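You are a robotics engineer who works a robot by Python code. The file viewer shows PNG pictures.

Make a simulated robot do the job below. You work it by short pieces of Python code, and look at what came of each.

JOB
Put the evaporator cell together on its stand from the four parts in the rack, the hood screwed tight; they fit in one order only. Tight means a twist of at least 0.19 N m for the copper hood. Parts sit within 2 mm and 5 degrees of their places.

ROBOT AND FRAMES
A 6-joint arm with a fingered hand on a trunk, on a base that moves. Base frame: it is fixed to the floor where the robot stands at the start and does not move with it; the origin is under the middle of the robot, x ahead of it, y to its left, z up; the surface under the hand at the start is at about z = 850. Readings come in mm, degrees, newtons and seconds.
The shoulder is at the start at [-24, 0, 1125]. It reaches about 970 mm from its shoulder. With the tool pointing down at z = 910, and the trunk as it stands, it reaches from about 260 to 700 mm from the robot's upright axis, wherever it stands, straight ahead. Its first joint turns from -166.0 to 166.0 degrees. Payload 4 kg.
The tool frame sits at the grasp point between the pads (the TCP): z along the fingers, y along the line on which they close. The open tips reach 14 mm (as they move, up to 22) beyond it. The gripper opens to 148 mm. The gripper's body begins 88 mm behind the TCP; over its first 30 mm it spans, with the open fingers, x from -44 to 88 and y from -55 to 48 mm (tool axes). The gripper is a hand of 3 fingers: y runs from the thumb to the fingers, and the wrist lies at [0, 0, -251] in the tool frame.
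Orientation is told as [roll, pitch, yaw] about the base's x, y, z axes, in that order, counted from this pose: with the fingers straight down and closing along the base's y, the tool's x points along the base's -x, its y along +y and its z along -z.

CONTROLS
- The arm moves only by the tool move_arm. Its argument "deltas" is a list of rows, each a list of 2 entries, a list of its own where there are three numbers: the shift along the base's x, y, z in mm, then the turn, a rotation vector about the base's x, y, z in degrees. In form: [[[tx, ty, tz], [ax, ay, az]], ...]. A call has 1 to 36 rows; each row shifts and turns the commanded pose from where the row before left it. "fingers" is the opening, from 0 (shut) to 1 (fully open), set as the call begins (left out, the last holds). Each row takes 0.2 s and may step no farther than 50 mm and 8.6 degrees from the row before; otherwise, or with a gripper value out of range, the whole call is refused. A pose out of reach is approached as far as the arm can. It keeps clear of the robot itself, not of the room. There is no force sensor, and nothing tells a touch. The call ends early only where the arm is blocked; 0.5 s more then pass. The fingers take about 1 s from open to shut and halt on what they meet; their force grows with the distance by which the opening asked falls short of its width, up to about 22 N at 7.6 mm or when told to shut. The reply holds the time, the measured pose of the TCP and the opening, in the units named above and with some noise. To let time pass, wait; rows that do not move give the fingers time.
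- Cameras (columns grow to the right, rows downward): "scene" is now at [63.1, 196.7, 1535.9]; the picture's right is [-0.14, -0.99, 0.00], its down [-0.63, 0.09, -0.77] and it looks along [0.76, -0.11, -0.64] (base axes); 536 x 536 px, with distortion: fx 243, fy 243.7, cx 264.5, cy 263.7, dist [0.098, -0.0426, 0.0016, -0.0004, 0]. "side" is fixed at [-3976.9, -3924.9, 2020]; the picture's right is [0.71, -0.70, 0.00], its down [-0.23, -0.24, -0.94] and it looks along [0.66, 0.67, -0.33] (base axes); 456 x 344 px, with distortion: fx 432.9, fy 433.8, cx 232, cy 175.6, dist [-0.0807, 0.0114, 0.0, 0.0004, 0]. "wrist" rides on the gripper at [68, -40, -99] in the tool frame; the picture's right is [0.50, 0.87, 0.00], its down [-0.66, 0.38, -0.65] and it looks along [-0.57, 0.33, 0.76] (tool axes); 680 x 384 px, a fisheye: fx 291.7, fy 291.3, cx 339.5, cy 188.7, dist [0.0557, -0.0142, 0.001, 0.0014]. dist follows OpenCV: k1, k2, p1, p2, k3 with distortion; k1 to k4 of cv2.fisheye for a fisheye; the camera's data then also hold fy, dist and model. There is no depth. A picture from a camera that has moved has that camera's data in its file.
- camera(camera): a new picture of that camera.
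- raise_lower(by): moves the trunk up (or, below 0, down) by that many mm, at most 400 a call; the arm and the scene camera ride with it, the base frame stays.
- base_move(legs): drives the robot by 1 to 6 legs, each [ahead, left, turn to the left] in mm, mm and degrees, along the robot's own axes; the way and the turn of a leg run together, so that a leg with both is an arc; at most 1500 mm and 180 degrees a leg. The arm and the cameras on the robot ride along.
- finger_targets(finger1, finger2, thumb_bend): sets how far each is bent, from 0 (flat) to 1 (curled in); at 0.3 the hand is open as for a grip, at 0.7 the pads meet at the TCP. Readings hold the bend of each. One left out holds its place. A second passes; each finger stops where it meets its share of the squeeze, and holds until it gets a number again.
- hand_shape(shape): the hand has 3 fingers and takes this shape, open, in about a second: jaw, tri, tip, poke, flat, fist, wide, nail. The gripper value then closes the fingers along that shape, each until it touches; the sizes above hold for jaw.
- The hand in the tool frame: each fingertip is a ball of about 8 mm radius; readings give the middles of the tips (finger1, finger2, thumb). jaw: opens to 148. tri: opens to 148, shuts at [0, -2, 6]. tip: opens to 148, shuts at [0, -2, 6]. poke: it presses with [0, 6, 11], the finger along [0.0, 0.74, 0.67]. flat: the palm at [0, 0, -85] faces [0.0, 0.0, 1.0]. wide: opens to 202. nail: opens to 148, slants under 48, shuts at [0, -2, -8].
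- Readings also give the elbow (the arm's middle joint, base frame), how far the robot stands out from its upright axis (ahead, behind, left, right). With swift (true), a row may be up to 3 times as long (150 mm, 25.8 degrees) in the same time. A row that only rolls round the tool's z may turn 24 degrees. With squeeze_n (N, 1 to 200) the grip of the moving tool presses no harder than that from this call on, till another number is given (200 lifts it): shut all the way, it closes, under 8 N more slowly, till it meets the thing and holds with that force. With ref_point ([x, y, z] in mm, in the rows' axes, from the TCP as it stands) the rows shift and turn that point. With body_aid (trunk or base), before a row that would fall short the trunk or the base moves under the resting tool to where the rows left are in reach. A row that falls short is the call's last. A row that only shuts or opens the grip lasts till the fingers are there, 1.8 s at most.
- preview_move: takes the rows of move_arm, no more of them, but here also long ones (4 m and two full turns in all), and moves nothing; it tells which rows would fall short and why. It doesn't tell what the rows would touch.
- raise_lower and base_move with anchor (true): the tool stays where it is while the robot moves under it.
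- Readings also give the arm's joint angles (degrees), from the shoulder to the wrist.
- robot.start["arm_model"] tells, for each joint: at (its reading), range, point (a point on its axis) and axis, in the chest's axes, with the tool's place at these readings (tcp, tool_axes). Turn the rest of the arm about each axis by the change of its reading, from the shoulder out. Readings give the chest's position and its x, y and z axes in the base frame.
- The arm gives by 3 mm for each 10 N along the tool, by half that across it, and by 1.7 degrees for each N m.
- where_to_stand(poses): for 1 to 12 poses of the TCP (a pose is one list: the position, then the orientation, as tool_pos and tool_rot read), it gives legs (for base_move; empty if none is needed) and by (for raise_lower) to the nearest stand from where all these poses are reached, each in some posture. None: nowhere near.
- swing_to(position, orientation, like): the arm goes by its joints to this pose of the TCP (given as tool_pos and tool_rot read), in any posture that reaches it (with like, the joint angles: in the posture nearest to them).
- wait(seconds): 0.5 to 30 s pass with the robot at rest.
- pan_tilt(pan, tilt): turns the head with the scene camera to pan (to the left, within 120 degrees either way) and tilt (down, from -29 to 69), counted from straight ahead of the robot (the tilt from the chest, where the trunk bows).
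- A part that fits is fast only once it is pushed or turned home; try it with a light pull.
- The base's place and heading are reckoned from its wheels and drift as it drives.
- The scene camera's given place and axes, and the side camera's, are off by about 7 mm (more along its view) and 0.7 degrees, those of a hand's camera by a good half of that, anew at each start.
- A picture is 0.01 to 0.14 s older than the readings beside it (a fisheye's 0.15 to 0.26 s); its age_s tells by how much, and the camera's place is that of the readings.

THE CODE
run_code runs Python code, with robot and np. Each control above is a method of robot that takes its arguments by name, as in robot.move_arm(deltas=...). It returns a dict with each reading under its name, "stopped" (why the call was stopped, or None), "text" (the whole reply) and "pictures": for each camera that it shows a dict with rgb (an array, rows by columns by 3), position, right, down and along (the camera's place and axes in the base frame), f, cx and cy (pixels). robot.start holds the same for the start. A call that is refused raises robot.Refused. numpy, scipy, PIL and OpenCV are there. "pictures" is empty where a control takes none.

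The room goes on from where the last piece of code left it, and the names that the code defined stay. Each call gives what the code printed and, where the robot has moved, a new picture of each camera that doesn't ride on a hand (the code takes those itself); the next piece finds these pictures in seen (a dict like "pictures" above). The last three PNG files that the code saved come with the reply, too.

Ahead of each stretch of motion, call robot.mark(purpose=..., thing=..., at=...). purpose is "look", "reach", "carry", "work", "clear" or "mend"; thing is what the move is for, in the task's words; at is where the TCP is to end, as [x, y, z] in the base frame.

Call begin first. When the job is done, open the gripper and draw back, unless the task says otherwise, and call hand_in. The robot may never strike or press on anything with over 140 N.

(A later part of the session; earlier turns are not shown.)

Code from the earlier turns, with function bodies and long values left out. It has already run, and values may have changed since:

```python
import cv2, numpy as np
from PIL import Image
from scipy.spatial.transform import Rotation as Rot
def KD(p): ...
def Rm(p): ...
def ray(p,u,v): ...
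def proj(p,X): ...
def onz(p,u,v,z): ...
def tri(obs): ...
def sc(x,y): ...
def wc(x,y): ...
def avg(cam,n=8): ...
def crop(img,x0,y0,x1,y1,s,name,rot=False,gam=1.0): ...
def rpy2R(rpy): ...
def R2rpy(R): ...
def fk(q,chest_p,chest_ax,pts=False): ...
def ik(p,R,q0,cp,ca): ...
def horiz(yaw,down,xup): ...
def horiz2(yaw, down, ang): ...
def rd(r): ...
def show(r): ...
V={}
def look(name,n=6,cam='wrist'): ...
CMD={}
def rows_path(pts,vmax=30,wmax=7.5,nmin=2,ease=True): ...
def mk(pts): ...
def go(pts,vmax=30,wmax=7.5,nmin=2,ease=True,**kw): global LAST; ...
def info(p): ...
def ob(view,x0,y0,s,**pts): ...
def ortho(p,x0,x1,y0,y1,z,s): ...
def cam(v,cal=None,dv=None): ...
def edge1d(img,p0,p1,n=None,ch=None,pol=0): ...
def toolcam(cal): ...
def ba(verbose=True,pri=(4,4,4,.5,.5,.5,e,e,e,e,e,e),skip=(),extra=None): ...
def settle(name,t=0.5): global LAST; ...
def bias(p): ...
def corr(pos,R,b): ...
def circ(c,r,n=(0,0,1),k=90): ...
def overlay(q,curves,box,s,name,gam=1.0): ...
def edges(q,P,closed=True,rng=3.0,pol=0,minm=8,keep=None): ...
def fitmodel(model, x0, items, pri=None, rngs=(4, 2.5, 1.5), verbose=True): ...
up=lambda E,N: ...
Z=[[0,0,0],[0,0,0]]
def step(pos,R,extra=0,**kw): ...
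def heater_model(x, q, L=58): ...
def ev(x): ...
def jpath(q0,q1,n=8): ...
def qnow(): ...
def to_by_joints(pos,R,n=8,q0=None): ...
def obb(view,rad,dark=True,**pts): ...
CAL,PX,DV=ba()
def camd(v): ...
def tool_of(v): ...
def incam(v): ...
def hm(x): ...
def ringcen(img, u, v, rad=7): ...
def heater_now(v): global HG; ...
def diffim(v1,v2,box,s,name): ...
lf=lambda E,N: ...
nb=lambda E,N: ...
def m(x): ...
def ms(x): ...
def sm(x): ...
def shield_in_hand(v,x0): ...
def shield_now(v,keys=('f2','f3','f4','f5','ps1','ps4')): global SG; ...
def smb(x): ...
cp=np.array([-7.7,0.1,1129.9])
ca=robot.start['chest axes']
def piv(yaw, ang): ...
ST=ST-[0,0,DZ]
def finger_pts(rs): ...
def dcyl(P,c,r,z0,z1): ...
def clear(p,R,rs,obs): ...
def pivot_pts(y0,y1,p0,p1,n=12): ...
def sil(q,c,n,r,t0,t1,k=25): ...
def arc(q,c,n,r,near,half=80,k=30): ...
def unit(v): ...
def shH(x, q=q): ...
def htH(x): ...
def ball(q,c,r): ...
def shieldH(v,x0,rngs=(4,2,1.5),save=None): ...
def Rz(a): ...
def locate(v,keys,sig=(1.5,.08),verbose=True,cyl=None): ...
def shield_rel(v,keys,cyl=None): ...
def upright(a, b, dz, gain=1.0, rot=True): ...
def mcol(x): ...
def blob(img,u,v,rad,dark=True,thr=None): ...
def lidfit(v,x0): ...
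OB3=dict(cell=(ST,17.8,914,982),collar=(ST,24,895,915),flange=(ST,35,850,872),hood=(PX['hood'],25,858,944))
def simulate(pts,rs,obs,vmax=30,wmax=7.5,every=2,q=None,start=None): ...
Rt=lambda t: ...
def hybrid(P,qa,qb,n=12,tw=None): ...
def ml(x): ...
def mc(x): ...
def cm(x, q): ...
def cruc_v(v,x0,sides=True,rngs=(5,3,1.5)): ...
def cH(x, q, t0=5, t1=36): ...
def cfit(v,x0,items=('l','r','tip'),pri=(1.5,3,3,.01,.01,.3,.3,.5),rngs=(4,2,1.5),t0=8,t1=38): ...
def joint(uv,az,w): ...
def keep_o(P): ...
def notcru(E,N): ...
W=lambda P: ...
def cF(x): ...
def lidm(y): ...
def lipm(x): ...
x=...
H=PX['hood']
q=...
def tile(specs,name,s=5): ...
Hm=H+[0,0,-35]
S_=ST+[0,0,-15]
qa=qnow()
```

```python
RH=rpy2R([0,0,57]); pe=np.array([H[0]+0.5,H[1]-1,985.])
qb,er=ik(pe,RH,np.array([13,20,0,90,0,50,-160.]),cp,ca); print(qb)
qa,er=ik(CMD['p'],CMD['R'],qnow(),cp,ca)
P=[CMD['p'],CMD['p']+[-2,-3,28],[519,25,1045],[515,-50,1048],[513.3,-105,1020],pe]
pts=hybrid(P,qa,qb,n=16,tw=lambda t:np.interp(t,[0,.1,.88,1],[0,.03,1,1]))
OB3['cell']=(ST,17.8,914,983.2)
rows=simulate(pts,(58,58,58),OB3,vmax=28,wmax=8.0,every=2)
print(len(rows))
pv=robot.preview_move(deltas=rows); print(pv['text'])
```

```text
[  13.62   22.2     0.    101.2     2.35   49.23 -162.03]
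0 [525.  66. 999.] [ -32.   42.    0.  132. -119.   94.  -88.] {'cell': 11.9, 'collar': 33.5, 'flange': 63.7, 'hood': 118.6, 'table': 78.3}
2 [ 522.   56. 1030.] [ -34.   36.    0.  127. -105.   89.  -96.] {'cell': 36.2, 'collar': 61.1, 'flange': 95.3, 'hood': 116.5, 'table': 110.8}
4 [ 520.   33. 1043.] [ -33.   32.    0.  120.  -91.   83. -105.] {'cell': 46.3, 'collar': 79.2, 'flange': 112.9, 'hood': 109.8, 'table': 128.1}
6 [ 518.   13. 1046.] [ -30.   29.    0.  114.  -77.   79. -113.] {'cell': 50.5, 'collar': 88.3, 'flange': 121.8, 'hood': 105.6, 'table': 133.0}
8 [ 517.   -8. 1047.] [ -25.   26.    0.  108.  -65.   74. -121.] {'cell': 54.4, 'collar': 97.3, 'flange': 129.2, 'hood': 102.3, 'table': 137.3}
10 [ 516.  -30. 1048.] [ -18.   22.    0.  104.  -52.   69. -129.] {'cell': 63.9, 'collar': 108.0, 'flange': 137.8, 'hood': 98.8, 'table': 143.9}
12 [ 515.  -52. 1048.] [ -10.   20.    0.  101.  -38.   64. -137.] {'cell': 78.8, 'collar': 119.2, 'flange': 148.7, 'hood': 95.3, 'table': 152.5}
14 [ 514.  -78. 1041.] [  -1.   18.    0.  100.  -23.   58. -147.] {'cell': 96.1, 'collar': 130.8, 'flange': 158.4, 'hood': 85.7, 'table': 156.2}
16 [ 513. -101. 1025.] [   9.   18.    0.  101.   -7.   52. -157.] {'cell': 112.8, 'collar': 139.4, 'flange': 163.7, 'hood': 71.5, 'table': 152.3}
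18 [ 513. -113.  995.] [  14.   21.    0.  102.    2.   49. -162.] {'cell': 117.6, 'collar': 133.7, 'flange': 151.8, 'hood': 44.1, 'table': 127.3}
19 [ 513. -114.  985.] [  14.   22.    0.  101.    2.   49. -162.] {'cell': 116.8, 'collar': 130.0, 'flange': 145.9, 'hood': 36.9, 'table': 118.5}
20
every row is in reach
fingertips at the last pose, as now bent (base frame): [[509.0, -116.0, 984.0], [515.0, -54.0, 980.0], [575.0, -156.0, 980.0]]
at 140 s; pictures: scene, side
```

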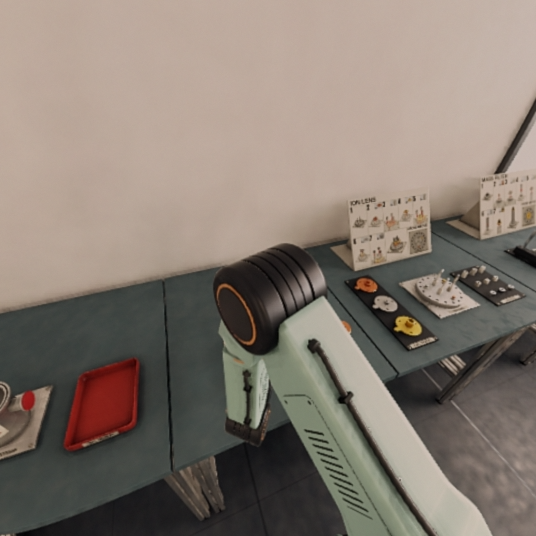

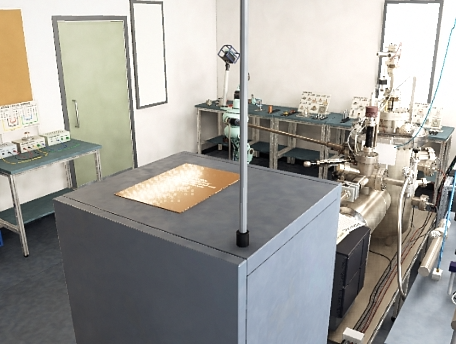

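```python
print(LAST['shape'])
robot.mark(purpose='reach',thing='copper hood',at=[513,-114,926])
r=go(pts,vmax=28,wmax=8.0,fingers=0.68,squeeze_n=12)
settle('e1',0.5); print(LAST['fingertips'])
Image.fromarray(V['e1']['rgb']).resize((1360,768),Image.LANCZOS).save('a.png')
```

```text
fingers
t 144.4 pos [511.5, -114.4, 985.6] rot [-0.1, 0.0, 56.9] w 99.1 stop None q [13.6, 21.8, 0.0, 101.6, 2.3, 49.0, -161.8] bend [0.43, 0.43, 0.43]
   rows 20 err [-1.75 -0.08  0.6 ] [-0.05 -0.08 -0.1 ]
e1 tp [ 512.52 -114.78  986.  ] rpy [-0.22 -0.04 56.9 ] vs cmd [-0.73 -0.46  1.  ] [-0.09 -0.2  -0.1 ]
[[50.0, 29.3, 5.8], [-51.0, 29.2, 6.6], [0.1, -58.8, 6.2]]
at 145 s; pictures: scene, side, a.png
```

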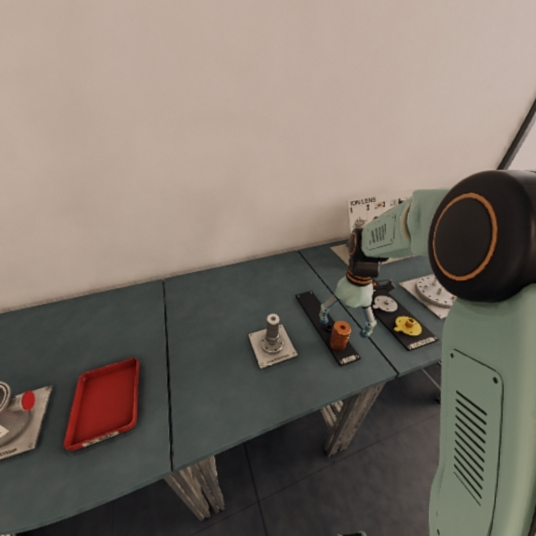

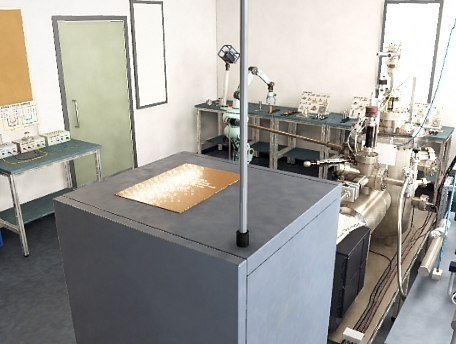

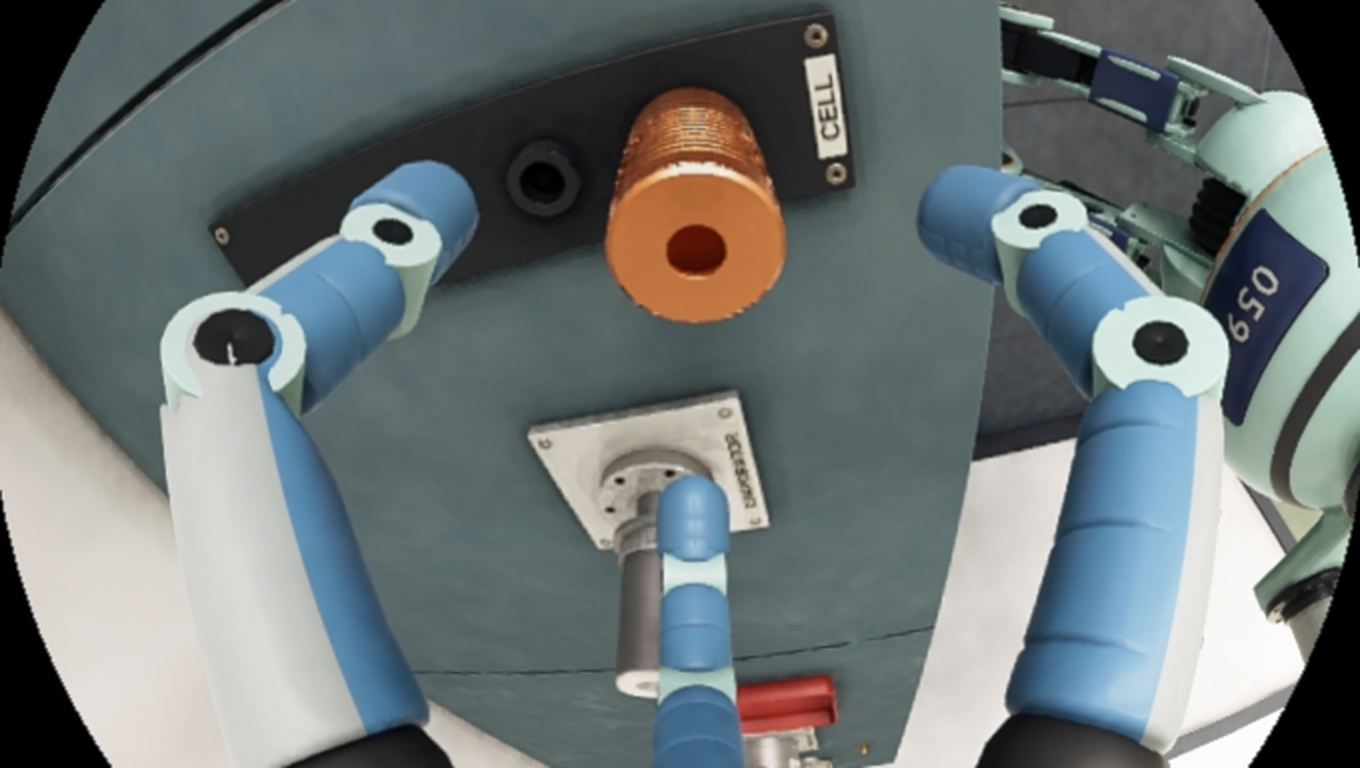

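```python
print(LAST['shape'])
tp,tR=locate('e1',['rs1','rs2','rs4','hood','ps1','ps3'])
q=camd('e1')
def hm(x): return dict(top=circ(x[:3]-[0,0,1],x[3]),ap=circ(x[:3],x[4]),bot=arc(q,np.r_[x[:2],858.],np.array([0,0,1.]),x[3],True,60))
x=fitmodel(hm,np.r_[H,24.5,7.5],[(q,'top',0,lambda E,N:N[:,1]>-0.1),(q,'ap',0,None),(q,'bot',0,None,False)],pri=[2,2,1,1,1],rngs=(3,2,1.5))
print('hood in tool',(x[:3]-tp)@tR)
M=hm(x); overlay(q,[M['top'],M['ap'],M['bot']],(280,30,420,175),7,'a.png')
```

```text
jaw
e1 dv [ 0.54  2.45 -0.88 -0.06  0.04 -0.05] sd [0.24 0.36 0.49] {'rs1': [-0.1, 0.2], 'rs2': [-0.0, 0.8], 'rs4': [-3.8, -3.1], 'hood': [-0.2, 0.4], 'ps1': [0.2, -0.0], 'ps3': [-0.0, -0.1]}
  true tool [ 513.06 -112.32  985.12] vs cmd [-0.2   1.99  0.12]
fit [ 512.65 -113.14  943.54   23.84    7.87] sd [0.08 0.33 0.66 0.22 0.07] [('top', 48, 0.36), ('ap', 90, 0.13), ('bot', 30, 0.12)]
hood in tool [ 0.88  0.05 41.59]
at 145 s; pictures: a.png
```

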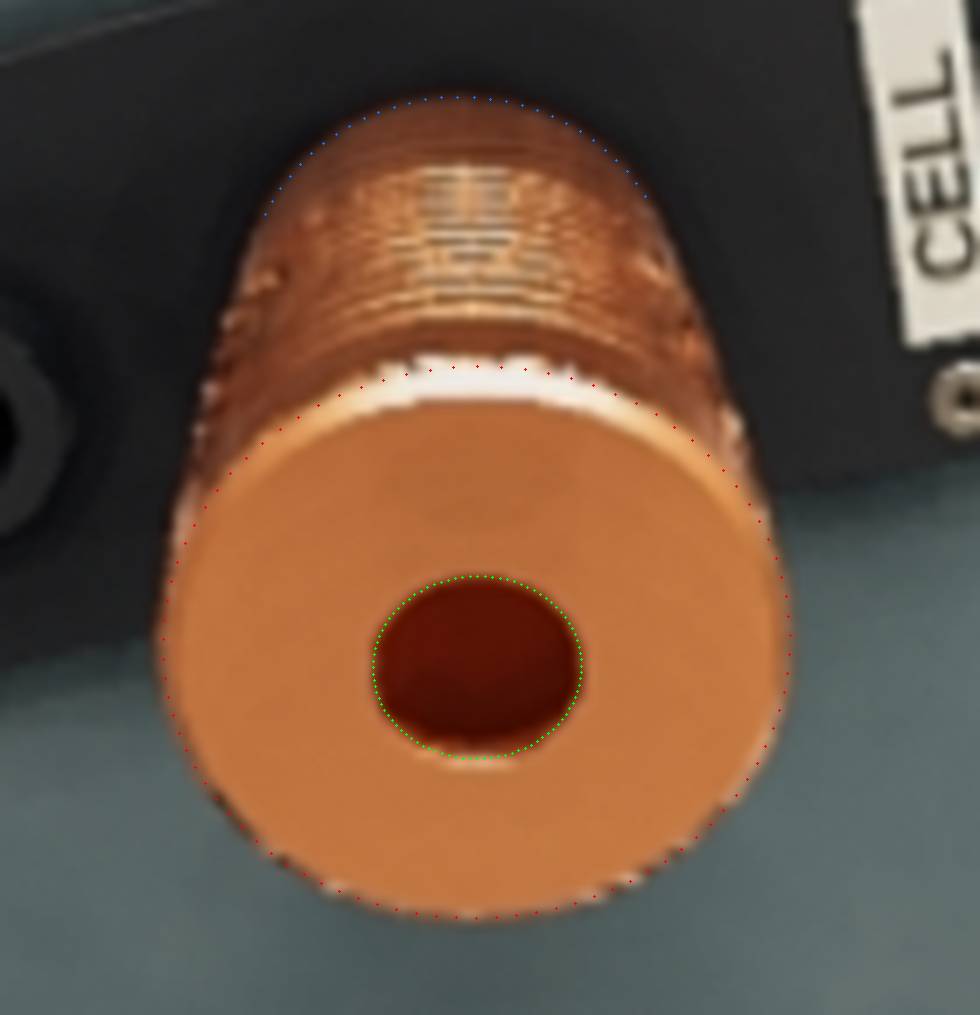

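```python
hT=(x[:3]-tp)@tR
d=tR@np.array([hT[0]-0.3,hT[1]-1.0,0]); pg=CMD['p']+d+[0,0,-59.5]; print(pg)
r=go([(CMD['p']+d+[0,0,-20],RH),(pg,RH)],vmax=16,fingers=0.47)
settle('e2',0.5)
qi=incam('e2')
def hT_(x,L=85.6):  # hood in tool: top centre, tilts
    n=unit([x[3],x[4],1]); c=x[:3]
    l,rr=sil(qi,c,n,24.0,3,80,16)
    return dict(top=circ(c+n*1.0,23.85,n),ap=circ(c,7.87,n),bot=arc(qi,c+n*L,n,23.85,True,60),l=np.array(l),r=np.array(rr))
x2=fitmodel(hT_,[0.3,1,-18,0,0],[(qi,'top',0,lambda E,N:N[:,1]>0.1),(qi,'ap',0,None),(qi,'bot',0,None,False)],pri=[3,3,3,.02,.02],rngs=(4,2,1.5))
M=hT_(x2); overlay(qi,[M['top'],M['ap'],M['bot'],M['l'],M['r']],(230,30,470,300),4,'a.png')
```

```text
[ 513.73 -115.32  925.5 ]
t 146.2 pos [511.4, -115.8, 925.9] rot [-0.1, 0.1, 57.0] w 69.1 stop None q [13.4, 27.5, 0.0, 103.7, 2.5, 41.3, -162.1] bend [0.51, 0.51, 0.51]
   rows 5 err [-2.33 -0.48  0.4 ] [-0.14 -0.03  0.  ]
e2 tp [ 512.35 -113.8   925.75] rpy [-0.15 -0.05 56.88] vs cmd [-1.38  1.52  0.25] [-0.04 -0.15 -0.12]
fit [  0.39   0.63 -18.36  -0.     0.  ] sd [0.19 0.14 0.2  0.   0.  ] [('top', 46, 0.13), ('ap', 90, 0.25), ('bot', 30, 0.13)]
at 147 s; pictures: scene, side, a.png
```

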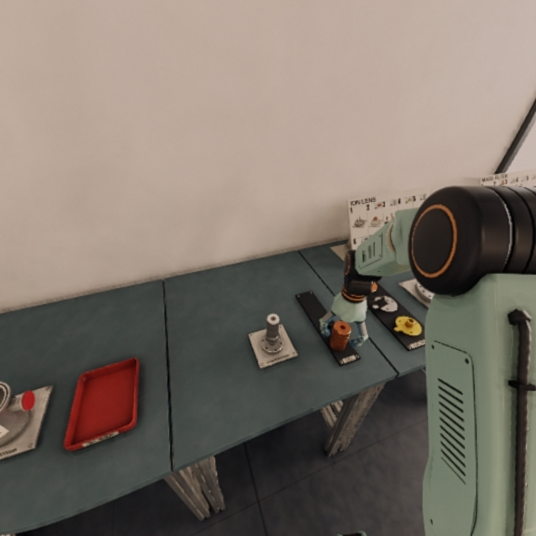

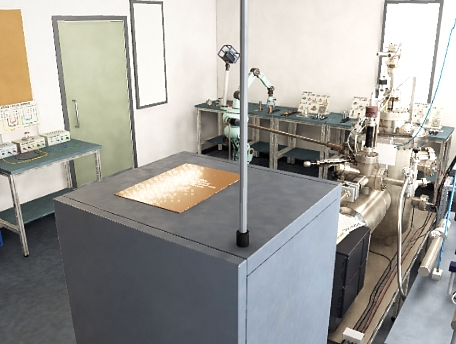

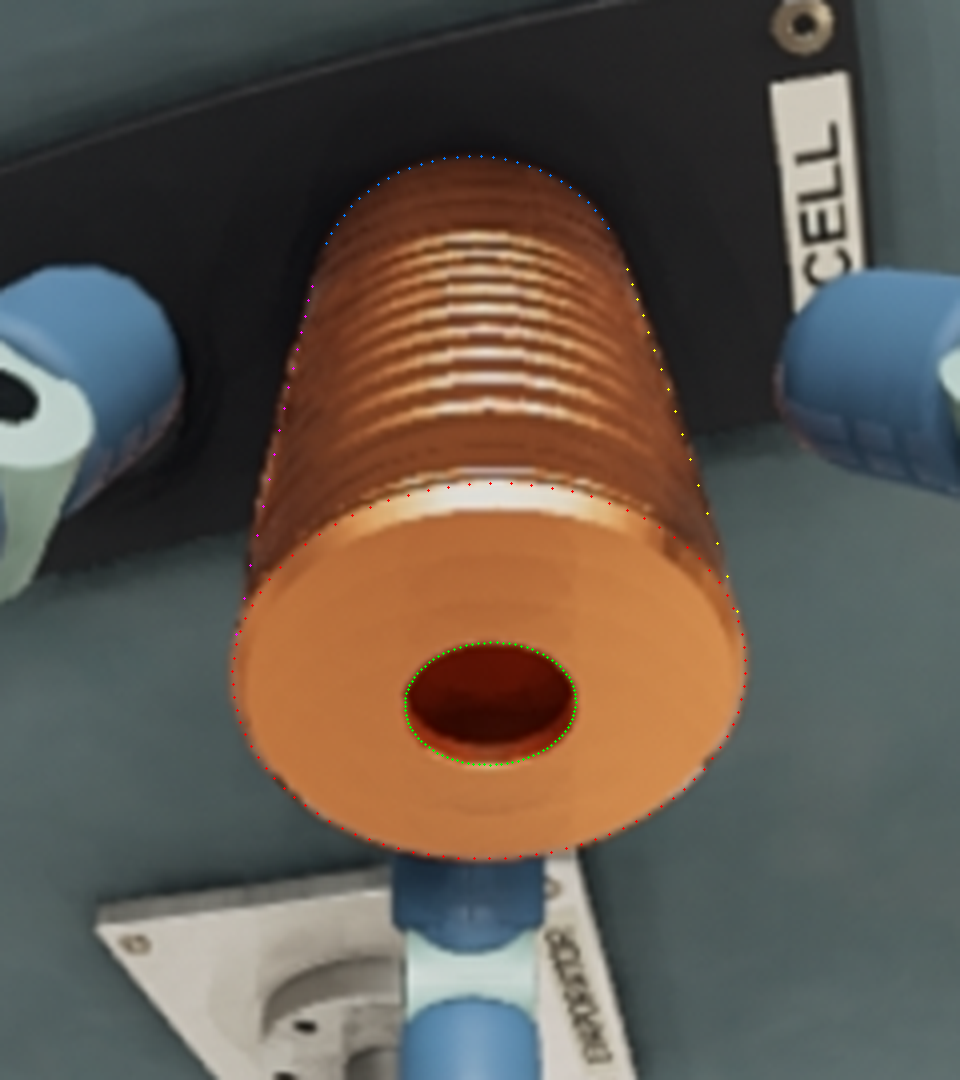

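```python
r=robot.move_arm(deltas=[Z],fingers=0.0,squeeze_n=12); LAST=r; show(r); print(r['fingertips'])
look('e3')
def hfit(v,x0,items=('top','ap','bot'),name=None):
    global qi
    qi=incam(v)
    I={'top':(qi,'top',0,lambda E,N:N[:,1]>0.1),'ap':(qi,'ap',0,None),'bot':(qi,'bot',0,None,False)}
    x=fitmodel(hT_,x0,[I[k] for k in items],pri=[3,3,3,.03,.03],rngs=(4,2,1.5))
    n=unit([x[3],x[4],1]); print('   tilt',np.degrees(x[3:]),'bottom',x[:3]+85.6*n)
    if name:
        M=hT_(x); overlay(qi,[M['top'],M['ap'],M['bot']],(230,10,470,280),4,name)
    return x
HX=hfit('e3',x2,name='a.png')
```

```text
t 148.4 pos [511.5, -116.1, 926.0] rot [-0.1, 0.0, 57.0] w 42.3 stop None q [13.5, 27.5, 0.0, 103.7, 2.5, 41.3, -162.1] bend [0.59, 0.58, 0.59]
[[24.8, 14.6, 5.1], [-26.0, 15.6, 6.0], [-0.3, -28.0, 5.7]]
fit [  0.4    0.86 -18.36  -0.     0.  ] sd [0.18 0.13 0.2  0.   0.  ] [('top', 45, 0.14), ('ap', 90, 0.13), ('bot', 30, 0.12)]
   tilt [-0.17  0.23] bottom [ 0.15  1.21 67.24]
at 148 s; pictures: scene, side, a.png
```

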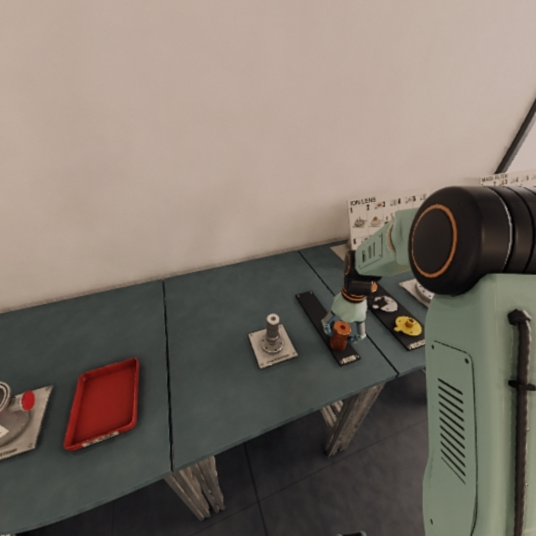

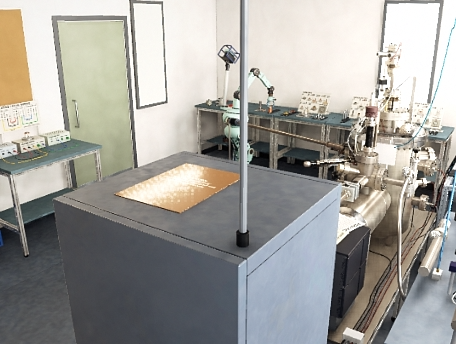

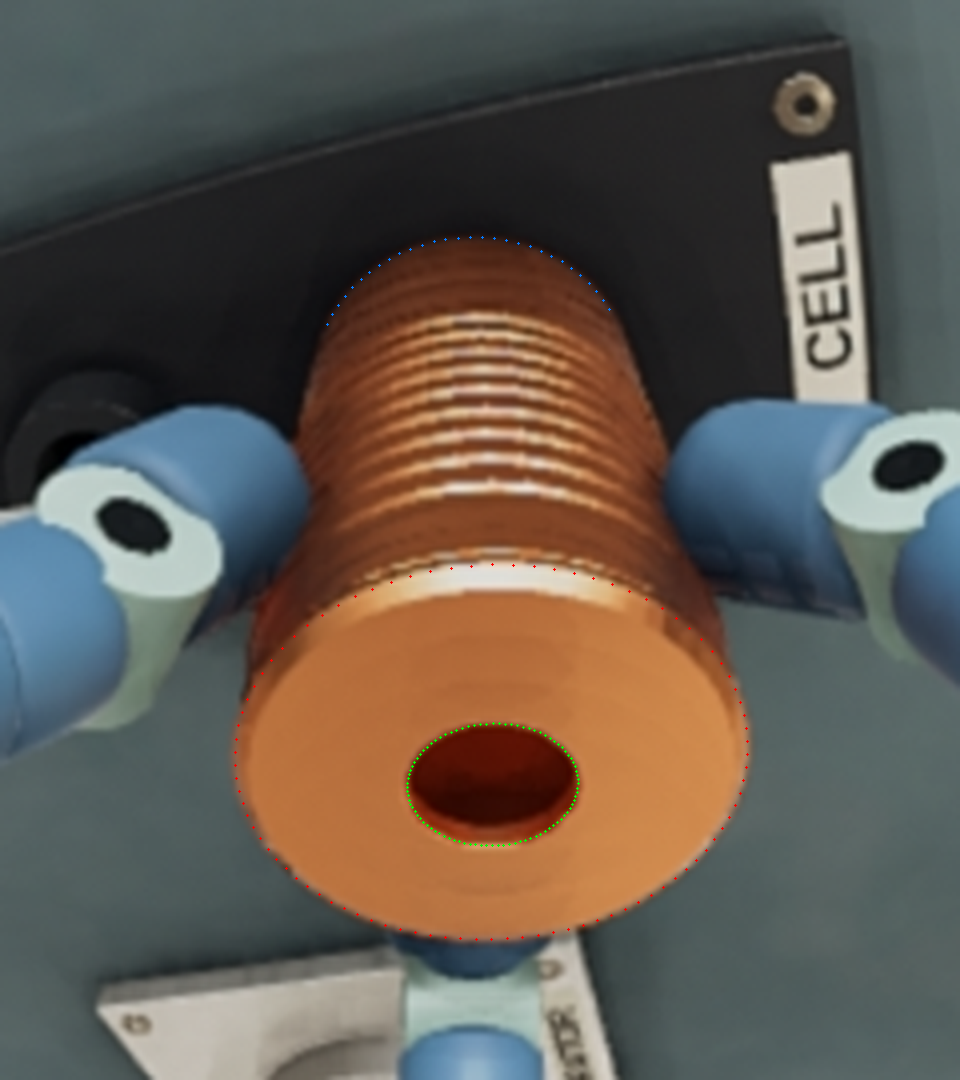

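```python
RS=rpy2R([0,0,84]); ps=np.r_[ST[:2]+[0.8,0]-(RS@np.array([0.3,1.0,0]))[:2],1063.]
print(ik(ps,RS,np.array([-10,20,0,90,0,60,-164.]),cp,ca))
robot.mark(purpose='carry',thing='copper hood',at=[540,90,972])
p0=CMD['p'].copy()
r=go([(p0+[0,0,40],RH)],vmax=12)
look('e4',3); X4=hfit('e4',HX,items=('top','ap'),name='a.png')
if abs(X4[2]-HX[2])<1.5 and not r['stopped']:
    pts=[(p0+[0,3,85],rpy2R([0,0,58])),([522,-65,1062],rpy2R([0,0,65])),([535,35,1080],rpy2R([0,0,78])),(ps+[0,-4,9],RS),(ps,RS)]
    r=go(pts,vmax=26)
    settle('e5',0.6)
    Image.fromarray(V['e5']['rgb']).resize((1360,768),Image.LANCZOS).save('b.png')
```

```text
(array([ -10.48,   19.68,    0.  ,   90.72,   -1.56,   62.13, -162.87]), np.float64(3.14832564330934e-11))
t 149.8 pos [513.7, -114.5, 964.8] rot [-0.1, 0.1, 57.0] w 42.3 stop None q [13.4, 23.6, 0.0, 102.4, 2.3, 46.4, -161.8] bend [0.59, 0.58, 0.59]
   rows 5 err [-0.03  0.82 -0.7 ] [-0.14 -0.03  0.  ]
fit [  0.06   1.02 -18.    -0.     0.01] sd [0.37 0.26 0.45 0.01 0.01] [('top', 45, 0.24), ('ap', 90, 0.13)]
   tilt [-0.1   0.67] bottom [-0.09  2.03 67.59]
t 152.9 pos [540.8, 90.7, 1063.8] rot [0.2, 0.0, 84.0] w 42.3 stop None q [-10.5, 19.5, 0.0, 91.0, -1.4, 62.1, -163.0] bend [0.59, 0.58, 0.59]
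   rows 13 err [-1.33 -0.19  0.8 ] [ 0.02  0.2  -0.  ]
e5 tp [ 541.84   92.26 1062.21] rpy [ 0.22 -0.21 83.99] vs cmd [-0.28  1.37 -0.79] [ 0.24  0.19 -0.01]
at 153 s; pictures: scene, side, a.png, b.png
```

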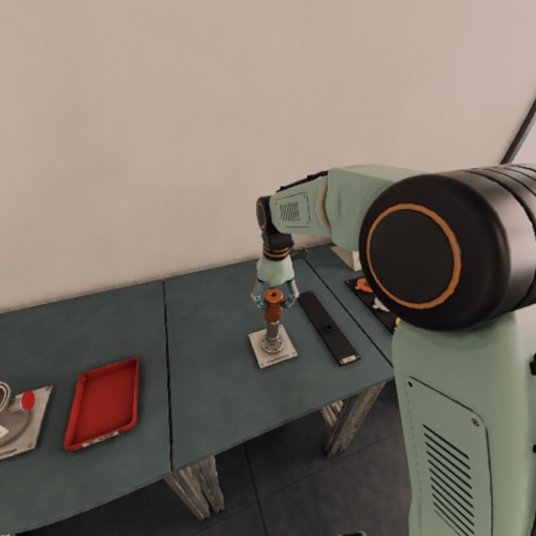

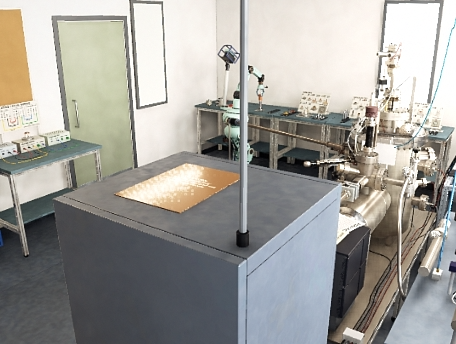

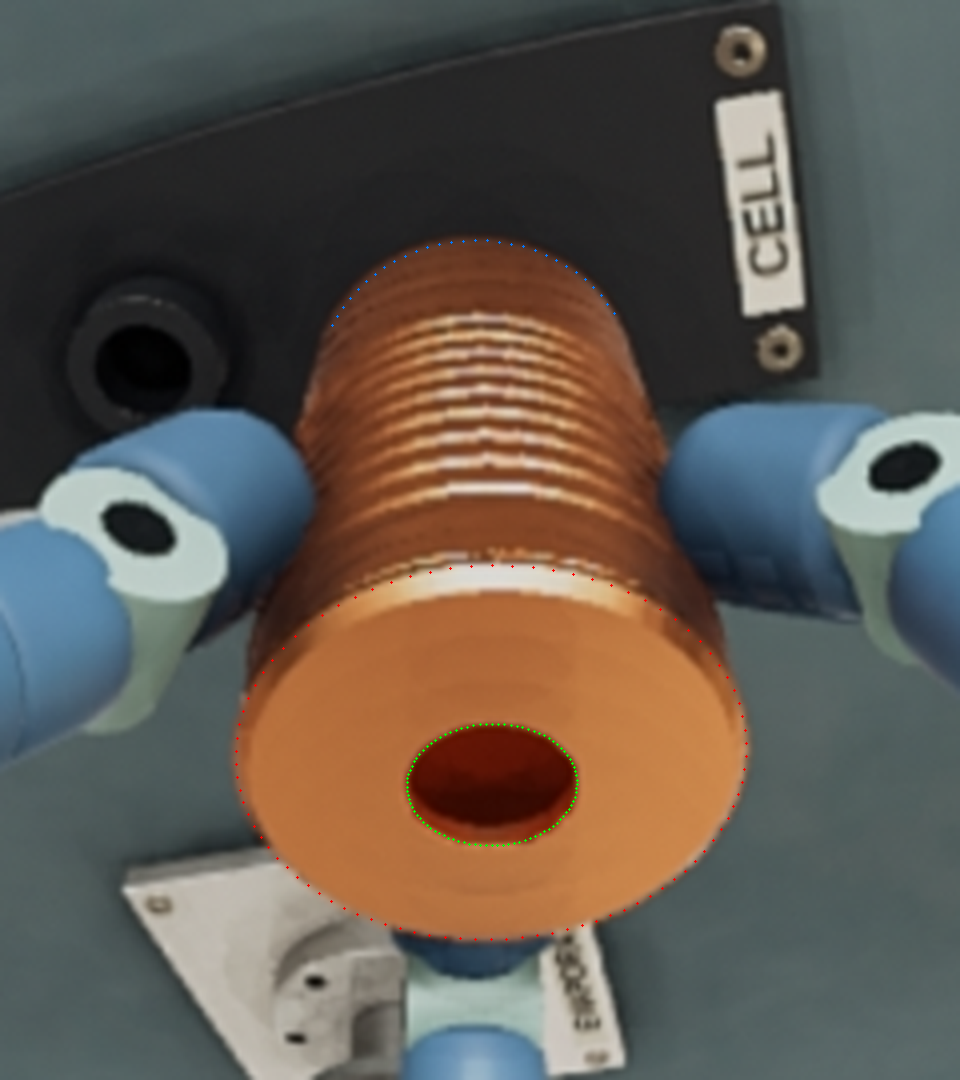

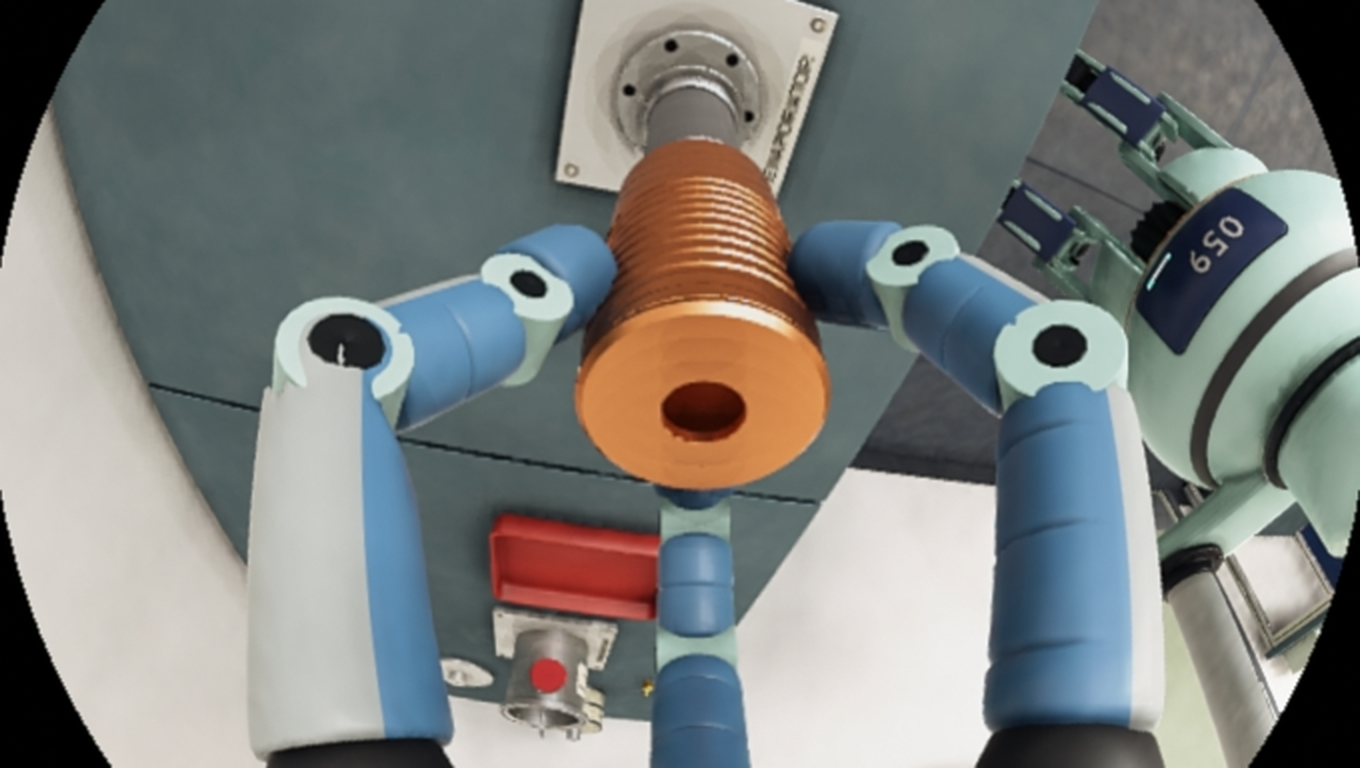

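```python
KS=['f1','f2','f3','f6','ps1','ps4']
def hrep(v,x,tp=None,tR=None):
    tp,tR=tool_of(v); n=unit([x[3],x[4],1]); a=tp+tR@x[:3]-ST; b=tp+tR@(x[:3]+85.6*n)-ST
    print('   top',a,'bottom',b,'tilt',np.degrees(np.arccos(unit(a-b)[2]))); return a,b
tp,tR=locate('e5',KS,cyl=(17.9,5,55))
X5=hfit('e5',HX,name='a.png'); a,b=hrep('e5',X5)
q=camd('e5')
overlay(q,[circ(ST+[0,0,59.5],17.77),circ(ST+[0,0,-6],20.5),circ(ST+b,23.85),np.array([PX[k] for k in KS])],(280,0,420,110),8,'b.png')
s=look('s5',4,'scene'); u,v=proj(s,ST+[0,0,70])[0]; crop(s['rgb'],int(u)-45,int(v)-45,int(u)+45,int(v)+45,10,'c.png')
```

```text
e5 dv [-1.14  0.36 -1.74  0.02 -0.01  0.07] sd [0.26 0.32 0.87] {'f1': [0.1, -0.0], 'f2': [0.3, -0.1], 'f3': [-0.3, 0.2], 'f6': [0.1, 0.1], 'ps1': [-4.2, -2.7], 'ps4': [0.1, 0.1]}
  true tool [ 540.71   92.63 1060.46] vs cmd [-1.42  1.73 -2.54]
fit [ -0.04   0.51 -18.01  -0.     0.01] sd [0.19 0.14 0.21 0.   0.  ] [('top', 43, 0.23), ('ap', 90, 0.14), ('bot', 30, 0.16)]
   tilt [-0.11  0.47] bottom [-0.2   1.21 67.59]
   top [ -0.03   1.94 157.54] bottom [-0.99  2.55 71.95] tilt 0.7628679324648516
at 153 s; pictures: a.png, b.png, c.png
```

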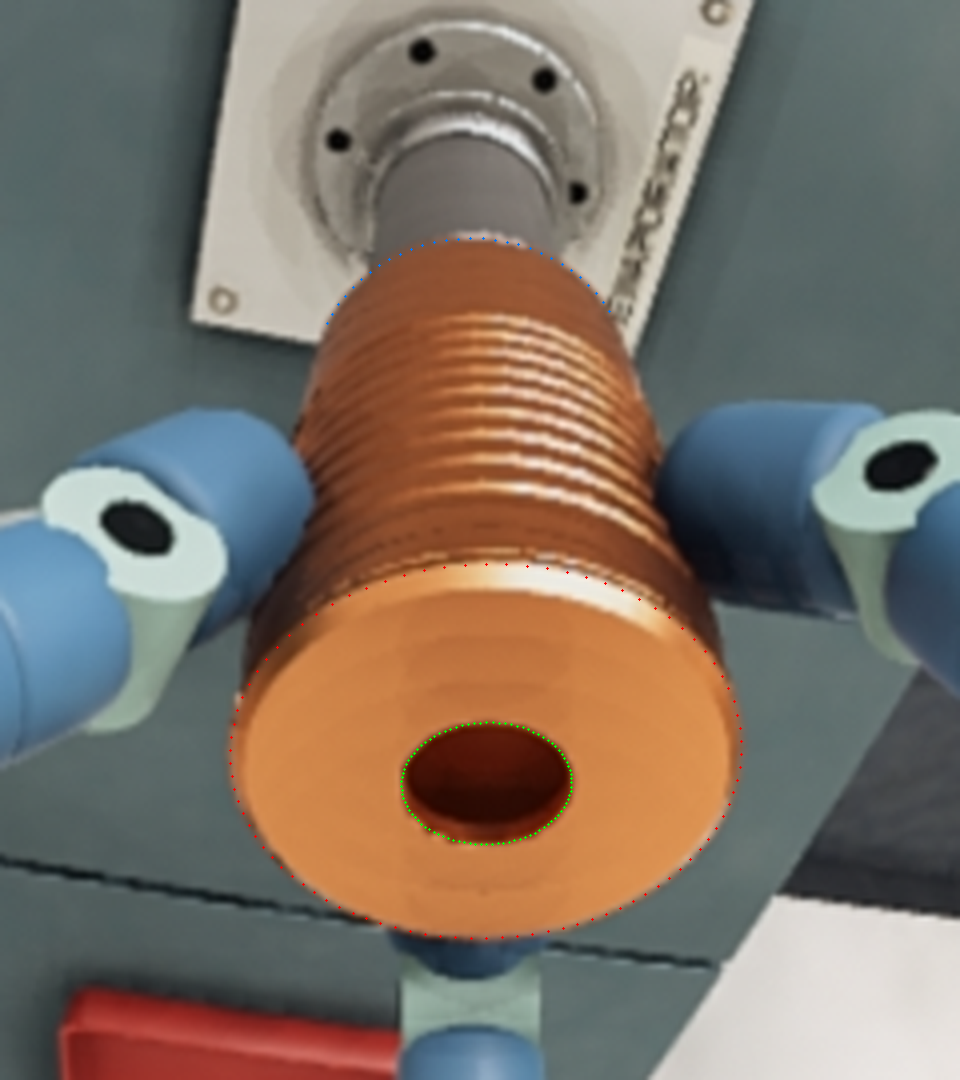

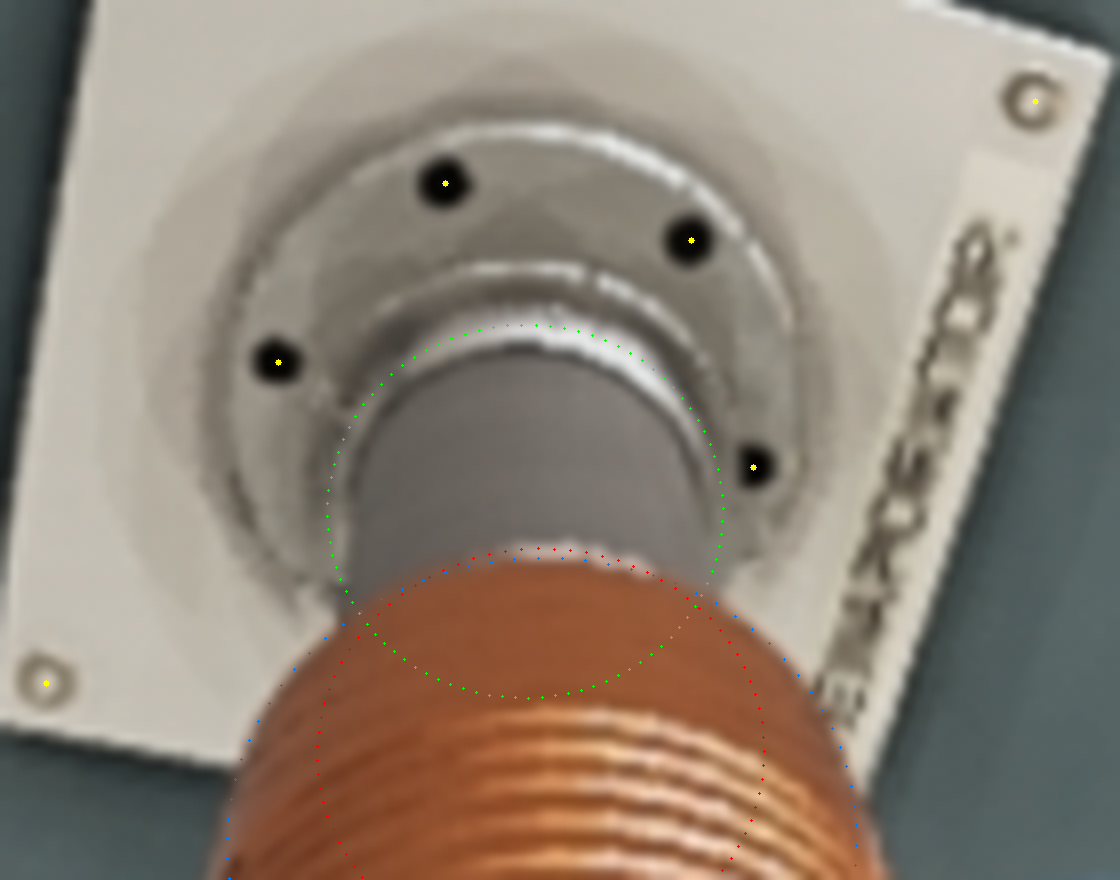

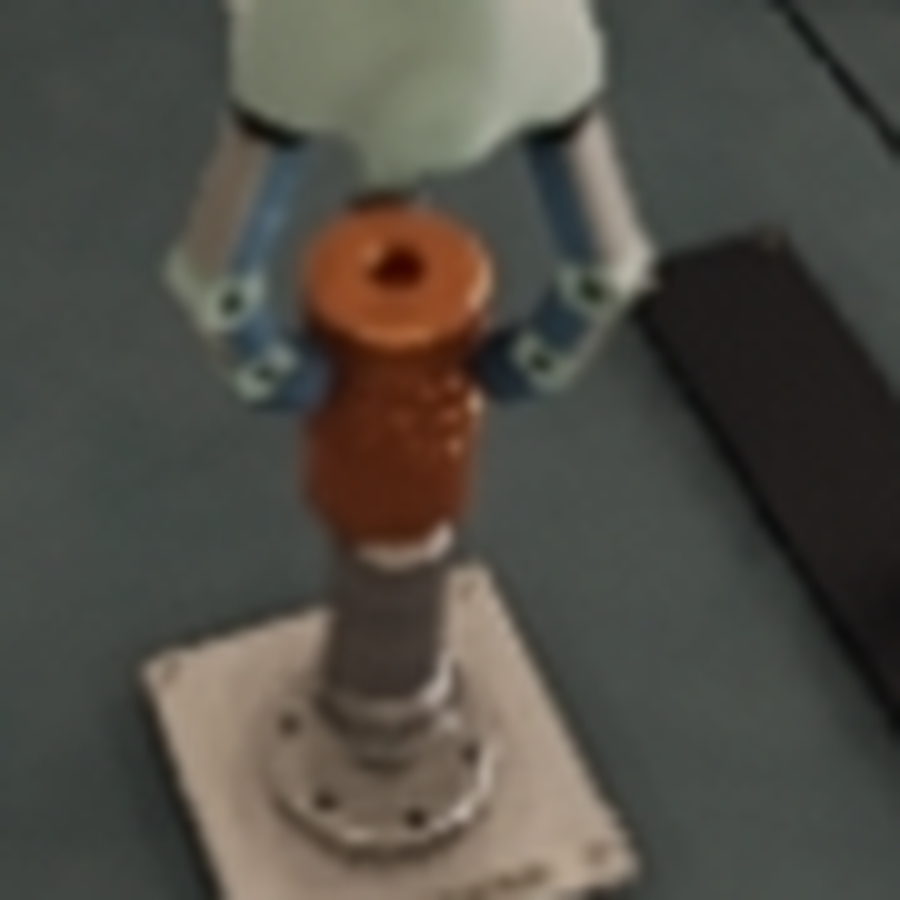

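```python
p1,R1=upright(a,b*[1,.92,1],-5)
print(p1,R2rpy(R1))
r=go([(p1,R1),(p1+[0,0,-19],R1)],vmax=6)
look('e6',4); X6=hfit('e6',X5,items=('top','ap','bot'))
if abs(X6[2]-X5[2])<0.8 and np.all(np.abs(X6[3:]-X5[3:])<0.02) and not r['stopped']:
    r=go([(p1+[0,0,-65],R1)],vmax=10)
settle('e7',0.6)
tp,tR=locate('e7',['f1','f2','f6','ps4']); X7=hfit('e7',X6,name='a.png'); a,b=hrep('e7',X7)
s=look('s7',4,'scene'); u,v=proj(s,ST+[0,0,30])[0]; crop(s['rgb'],int(u)-45,int(v)-45,int(u)+45,int(v)+45,10,'c.png')
```

```text
[ 542.33   88.88 1058.04] [-0.67  0.21 84.  ]
t 155.0 pos [542.3, 88.8, 1039.5] rot [-0.6, 0.3, 84.2] w 42.3 stop None q [-10.5, 20.6, 0.0, 93.2, -2.1, 58.2, -162.6] bend [0.59, 0.58, 0.59]
   rows 6 err [-0.03 -0.08  0.46] [-0.09  0.08  0.2 ]
fit [ -0.06   0.53 -17.95  -0.     0.01] sd [0.19 0.14 0.21 0.   0.  ] [('top', 41, 0.2), ('ap', 90, 0.13), ('bot', 29, 0.12)]
   tilt [-0.06  0.47] bottom [-0.15  1.23 67.65]
t 156.7 pos [541.1, 87.6, 993.9] rot [-0.6, 0.3, 84.1] w 42.3 stop None q [-10.4, 23.8, 0.0, 96.4, -2.3, 51.8, -162.4] bend [0.59, 0.58, 0.59]
   rows 6 err [-1.23 -1.28  0.86] [-0.09  0.08  0.1 ]
e7 tp [541.19  90.43 992.36] rpy [-0.54  0.23 84.05] vs cmd [-1.14  1.54 -0.68] [-0.01  0.13  0.05]
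e7 dv [-0.26  0.08 -0.18 -0.01 -0.01 -0.08] sd [0.21 0.26 0.81] {'f1': [0.1, 0.0], 'f2': [0.0, 0.0], 'f6': [0.1, 0.2], 'ps4': [-9.6, -7.1]}
  true tool [540.93  90.5  992.18] vs cmd [-1.4   1.62 -0.86]
fit [ -0.05   0.46 -17.94  -0.     0.01] sd [0.19 0.14 0.21 0.   0.  ] [('top', 42, 0.2), ('ap', 90, 0.12), ('bot', 27, 0.19)]
   tilt [-0.06  0.51] bottom [-0.14  1.22 67.66]
   top [ 0.02 -0.   89.17] bottom [ 0.04 -0.29  3.57] tilt 0.19102852649810956
at 157 s; pictures: scene, side, a.png, c.png
```

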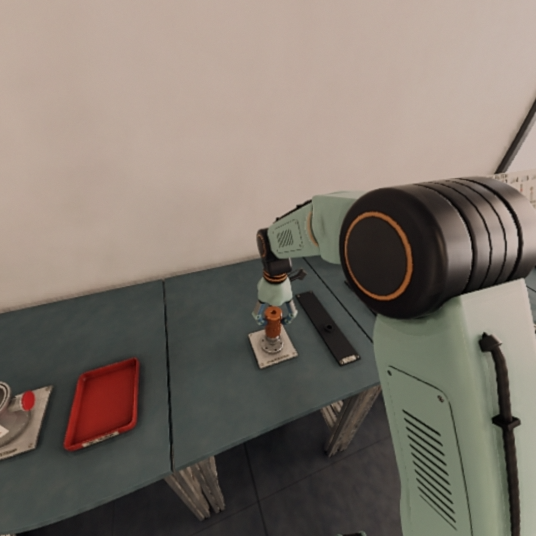

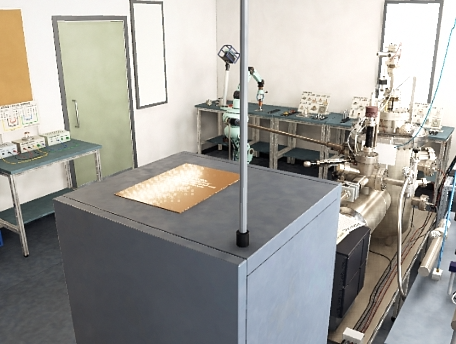

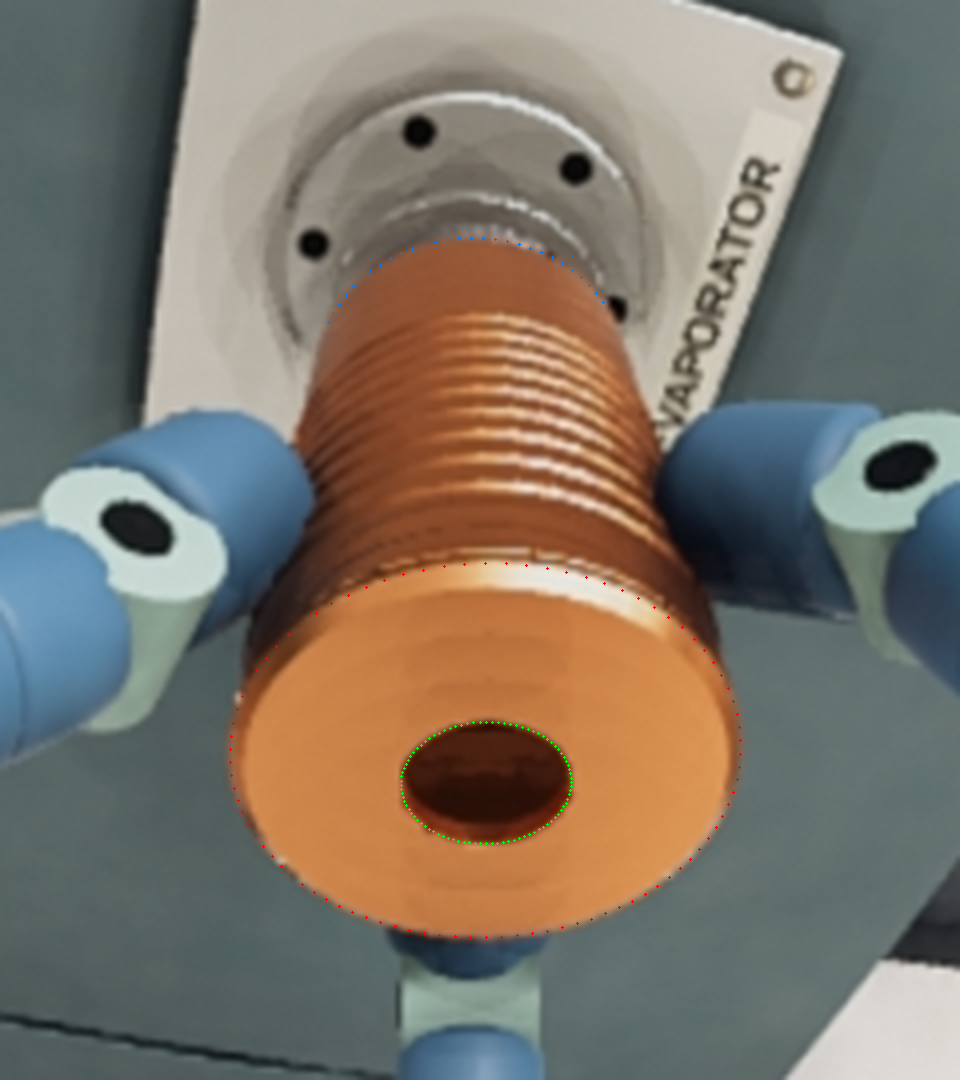

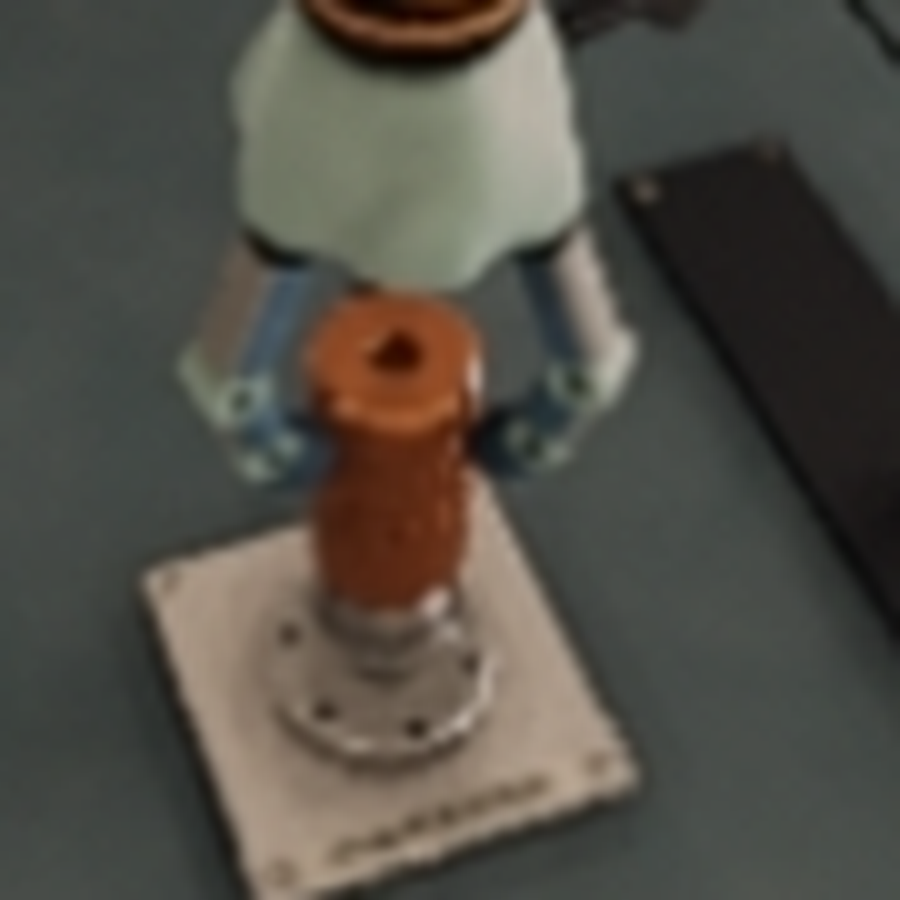

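```python
import io,contextlib
def hmeas(name,x0,keys=('f1','f2','f6'),t=0.5,img=None):
    global LAST
    if t: LAST=robot.wait(seconds=t)
    look(name)
    with contextlib.redirect_stdout(io.StringIO()):
        tp,tR=locate(name,list(keys)); x=hfit(name,x0,name=img); a,b=hrep(name,x)
    v=V[name]; dr=np.degrees(Rot.from_matrix(v['tR']@CMD['R'].T).as_rotvec())
    print(name,'cmd z %.1f'%CMD['p'][2],'read',(v['tp']-CMD['p']).round(1),'true',(tp-CMD['p']).round(1),'drot',dr.round(2),'in tool',x[:3].round(2),np.degrees(x[3:]).round(2),'bottom',b.round(1),'top',a.round(1))
    return x,b,tp
pz=CMD['p'].copy(); R=CMD['R']; X=X7; z0=X7[2]
for i,dz in enumerate((-9,-12.5,-16,-19.5,-22.5)):
    with contextlib.redirect_stdout(io.StringIO()):
        r=go([(pz+[0,0,dz],R)],vmax=4)
    X,b,tp=hmeas('e8_%d'%i,X,img='a.png')
    if X[2]<z0-0.35 or r['stopped']: break
```

```text
e8_0 cmd z 984.0 read [-1.   0.5  0.3] true [-1.   1.7 -0.2] drot [-0.03  0.15  0.03] in tool [ -0.07   0.47 -17.94] [0.04 0.5 ] bottom [ 0.4 -0.3 -4.8] top [ 0.4  0.1 80.8]
e8_1 cmd z 980.5 read [-1.   0.6 -0.7] true [-1.1  1.  -1.3] drot [0.05 0.2  0.08] in tool [  0.74   0.32 -18.44] [ 0.02 -0.15] bottom [ 1.3 -1.9 -8.9] top [ 0.4 -1.5 76.7]
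at 160 s; pictures: scene, side, a.png
```

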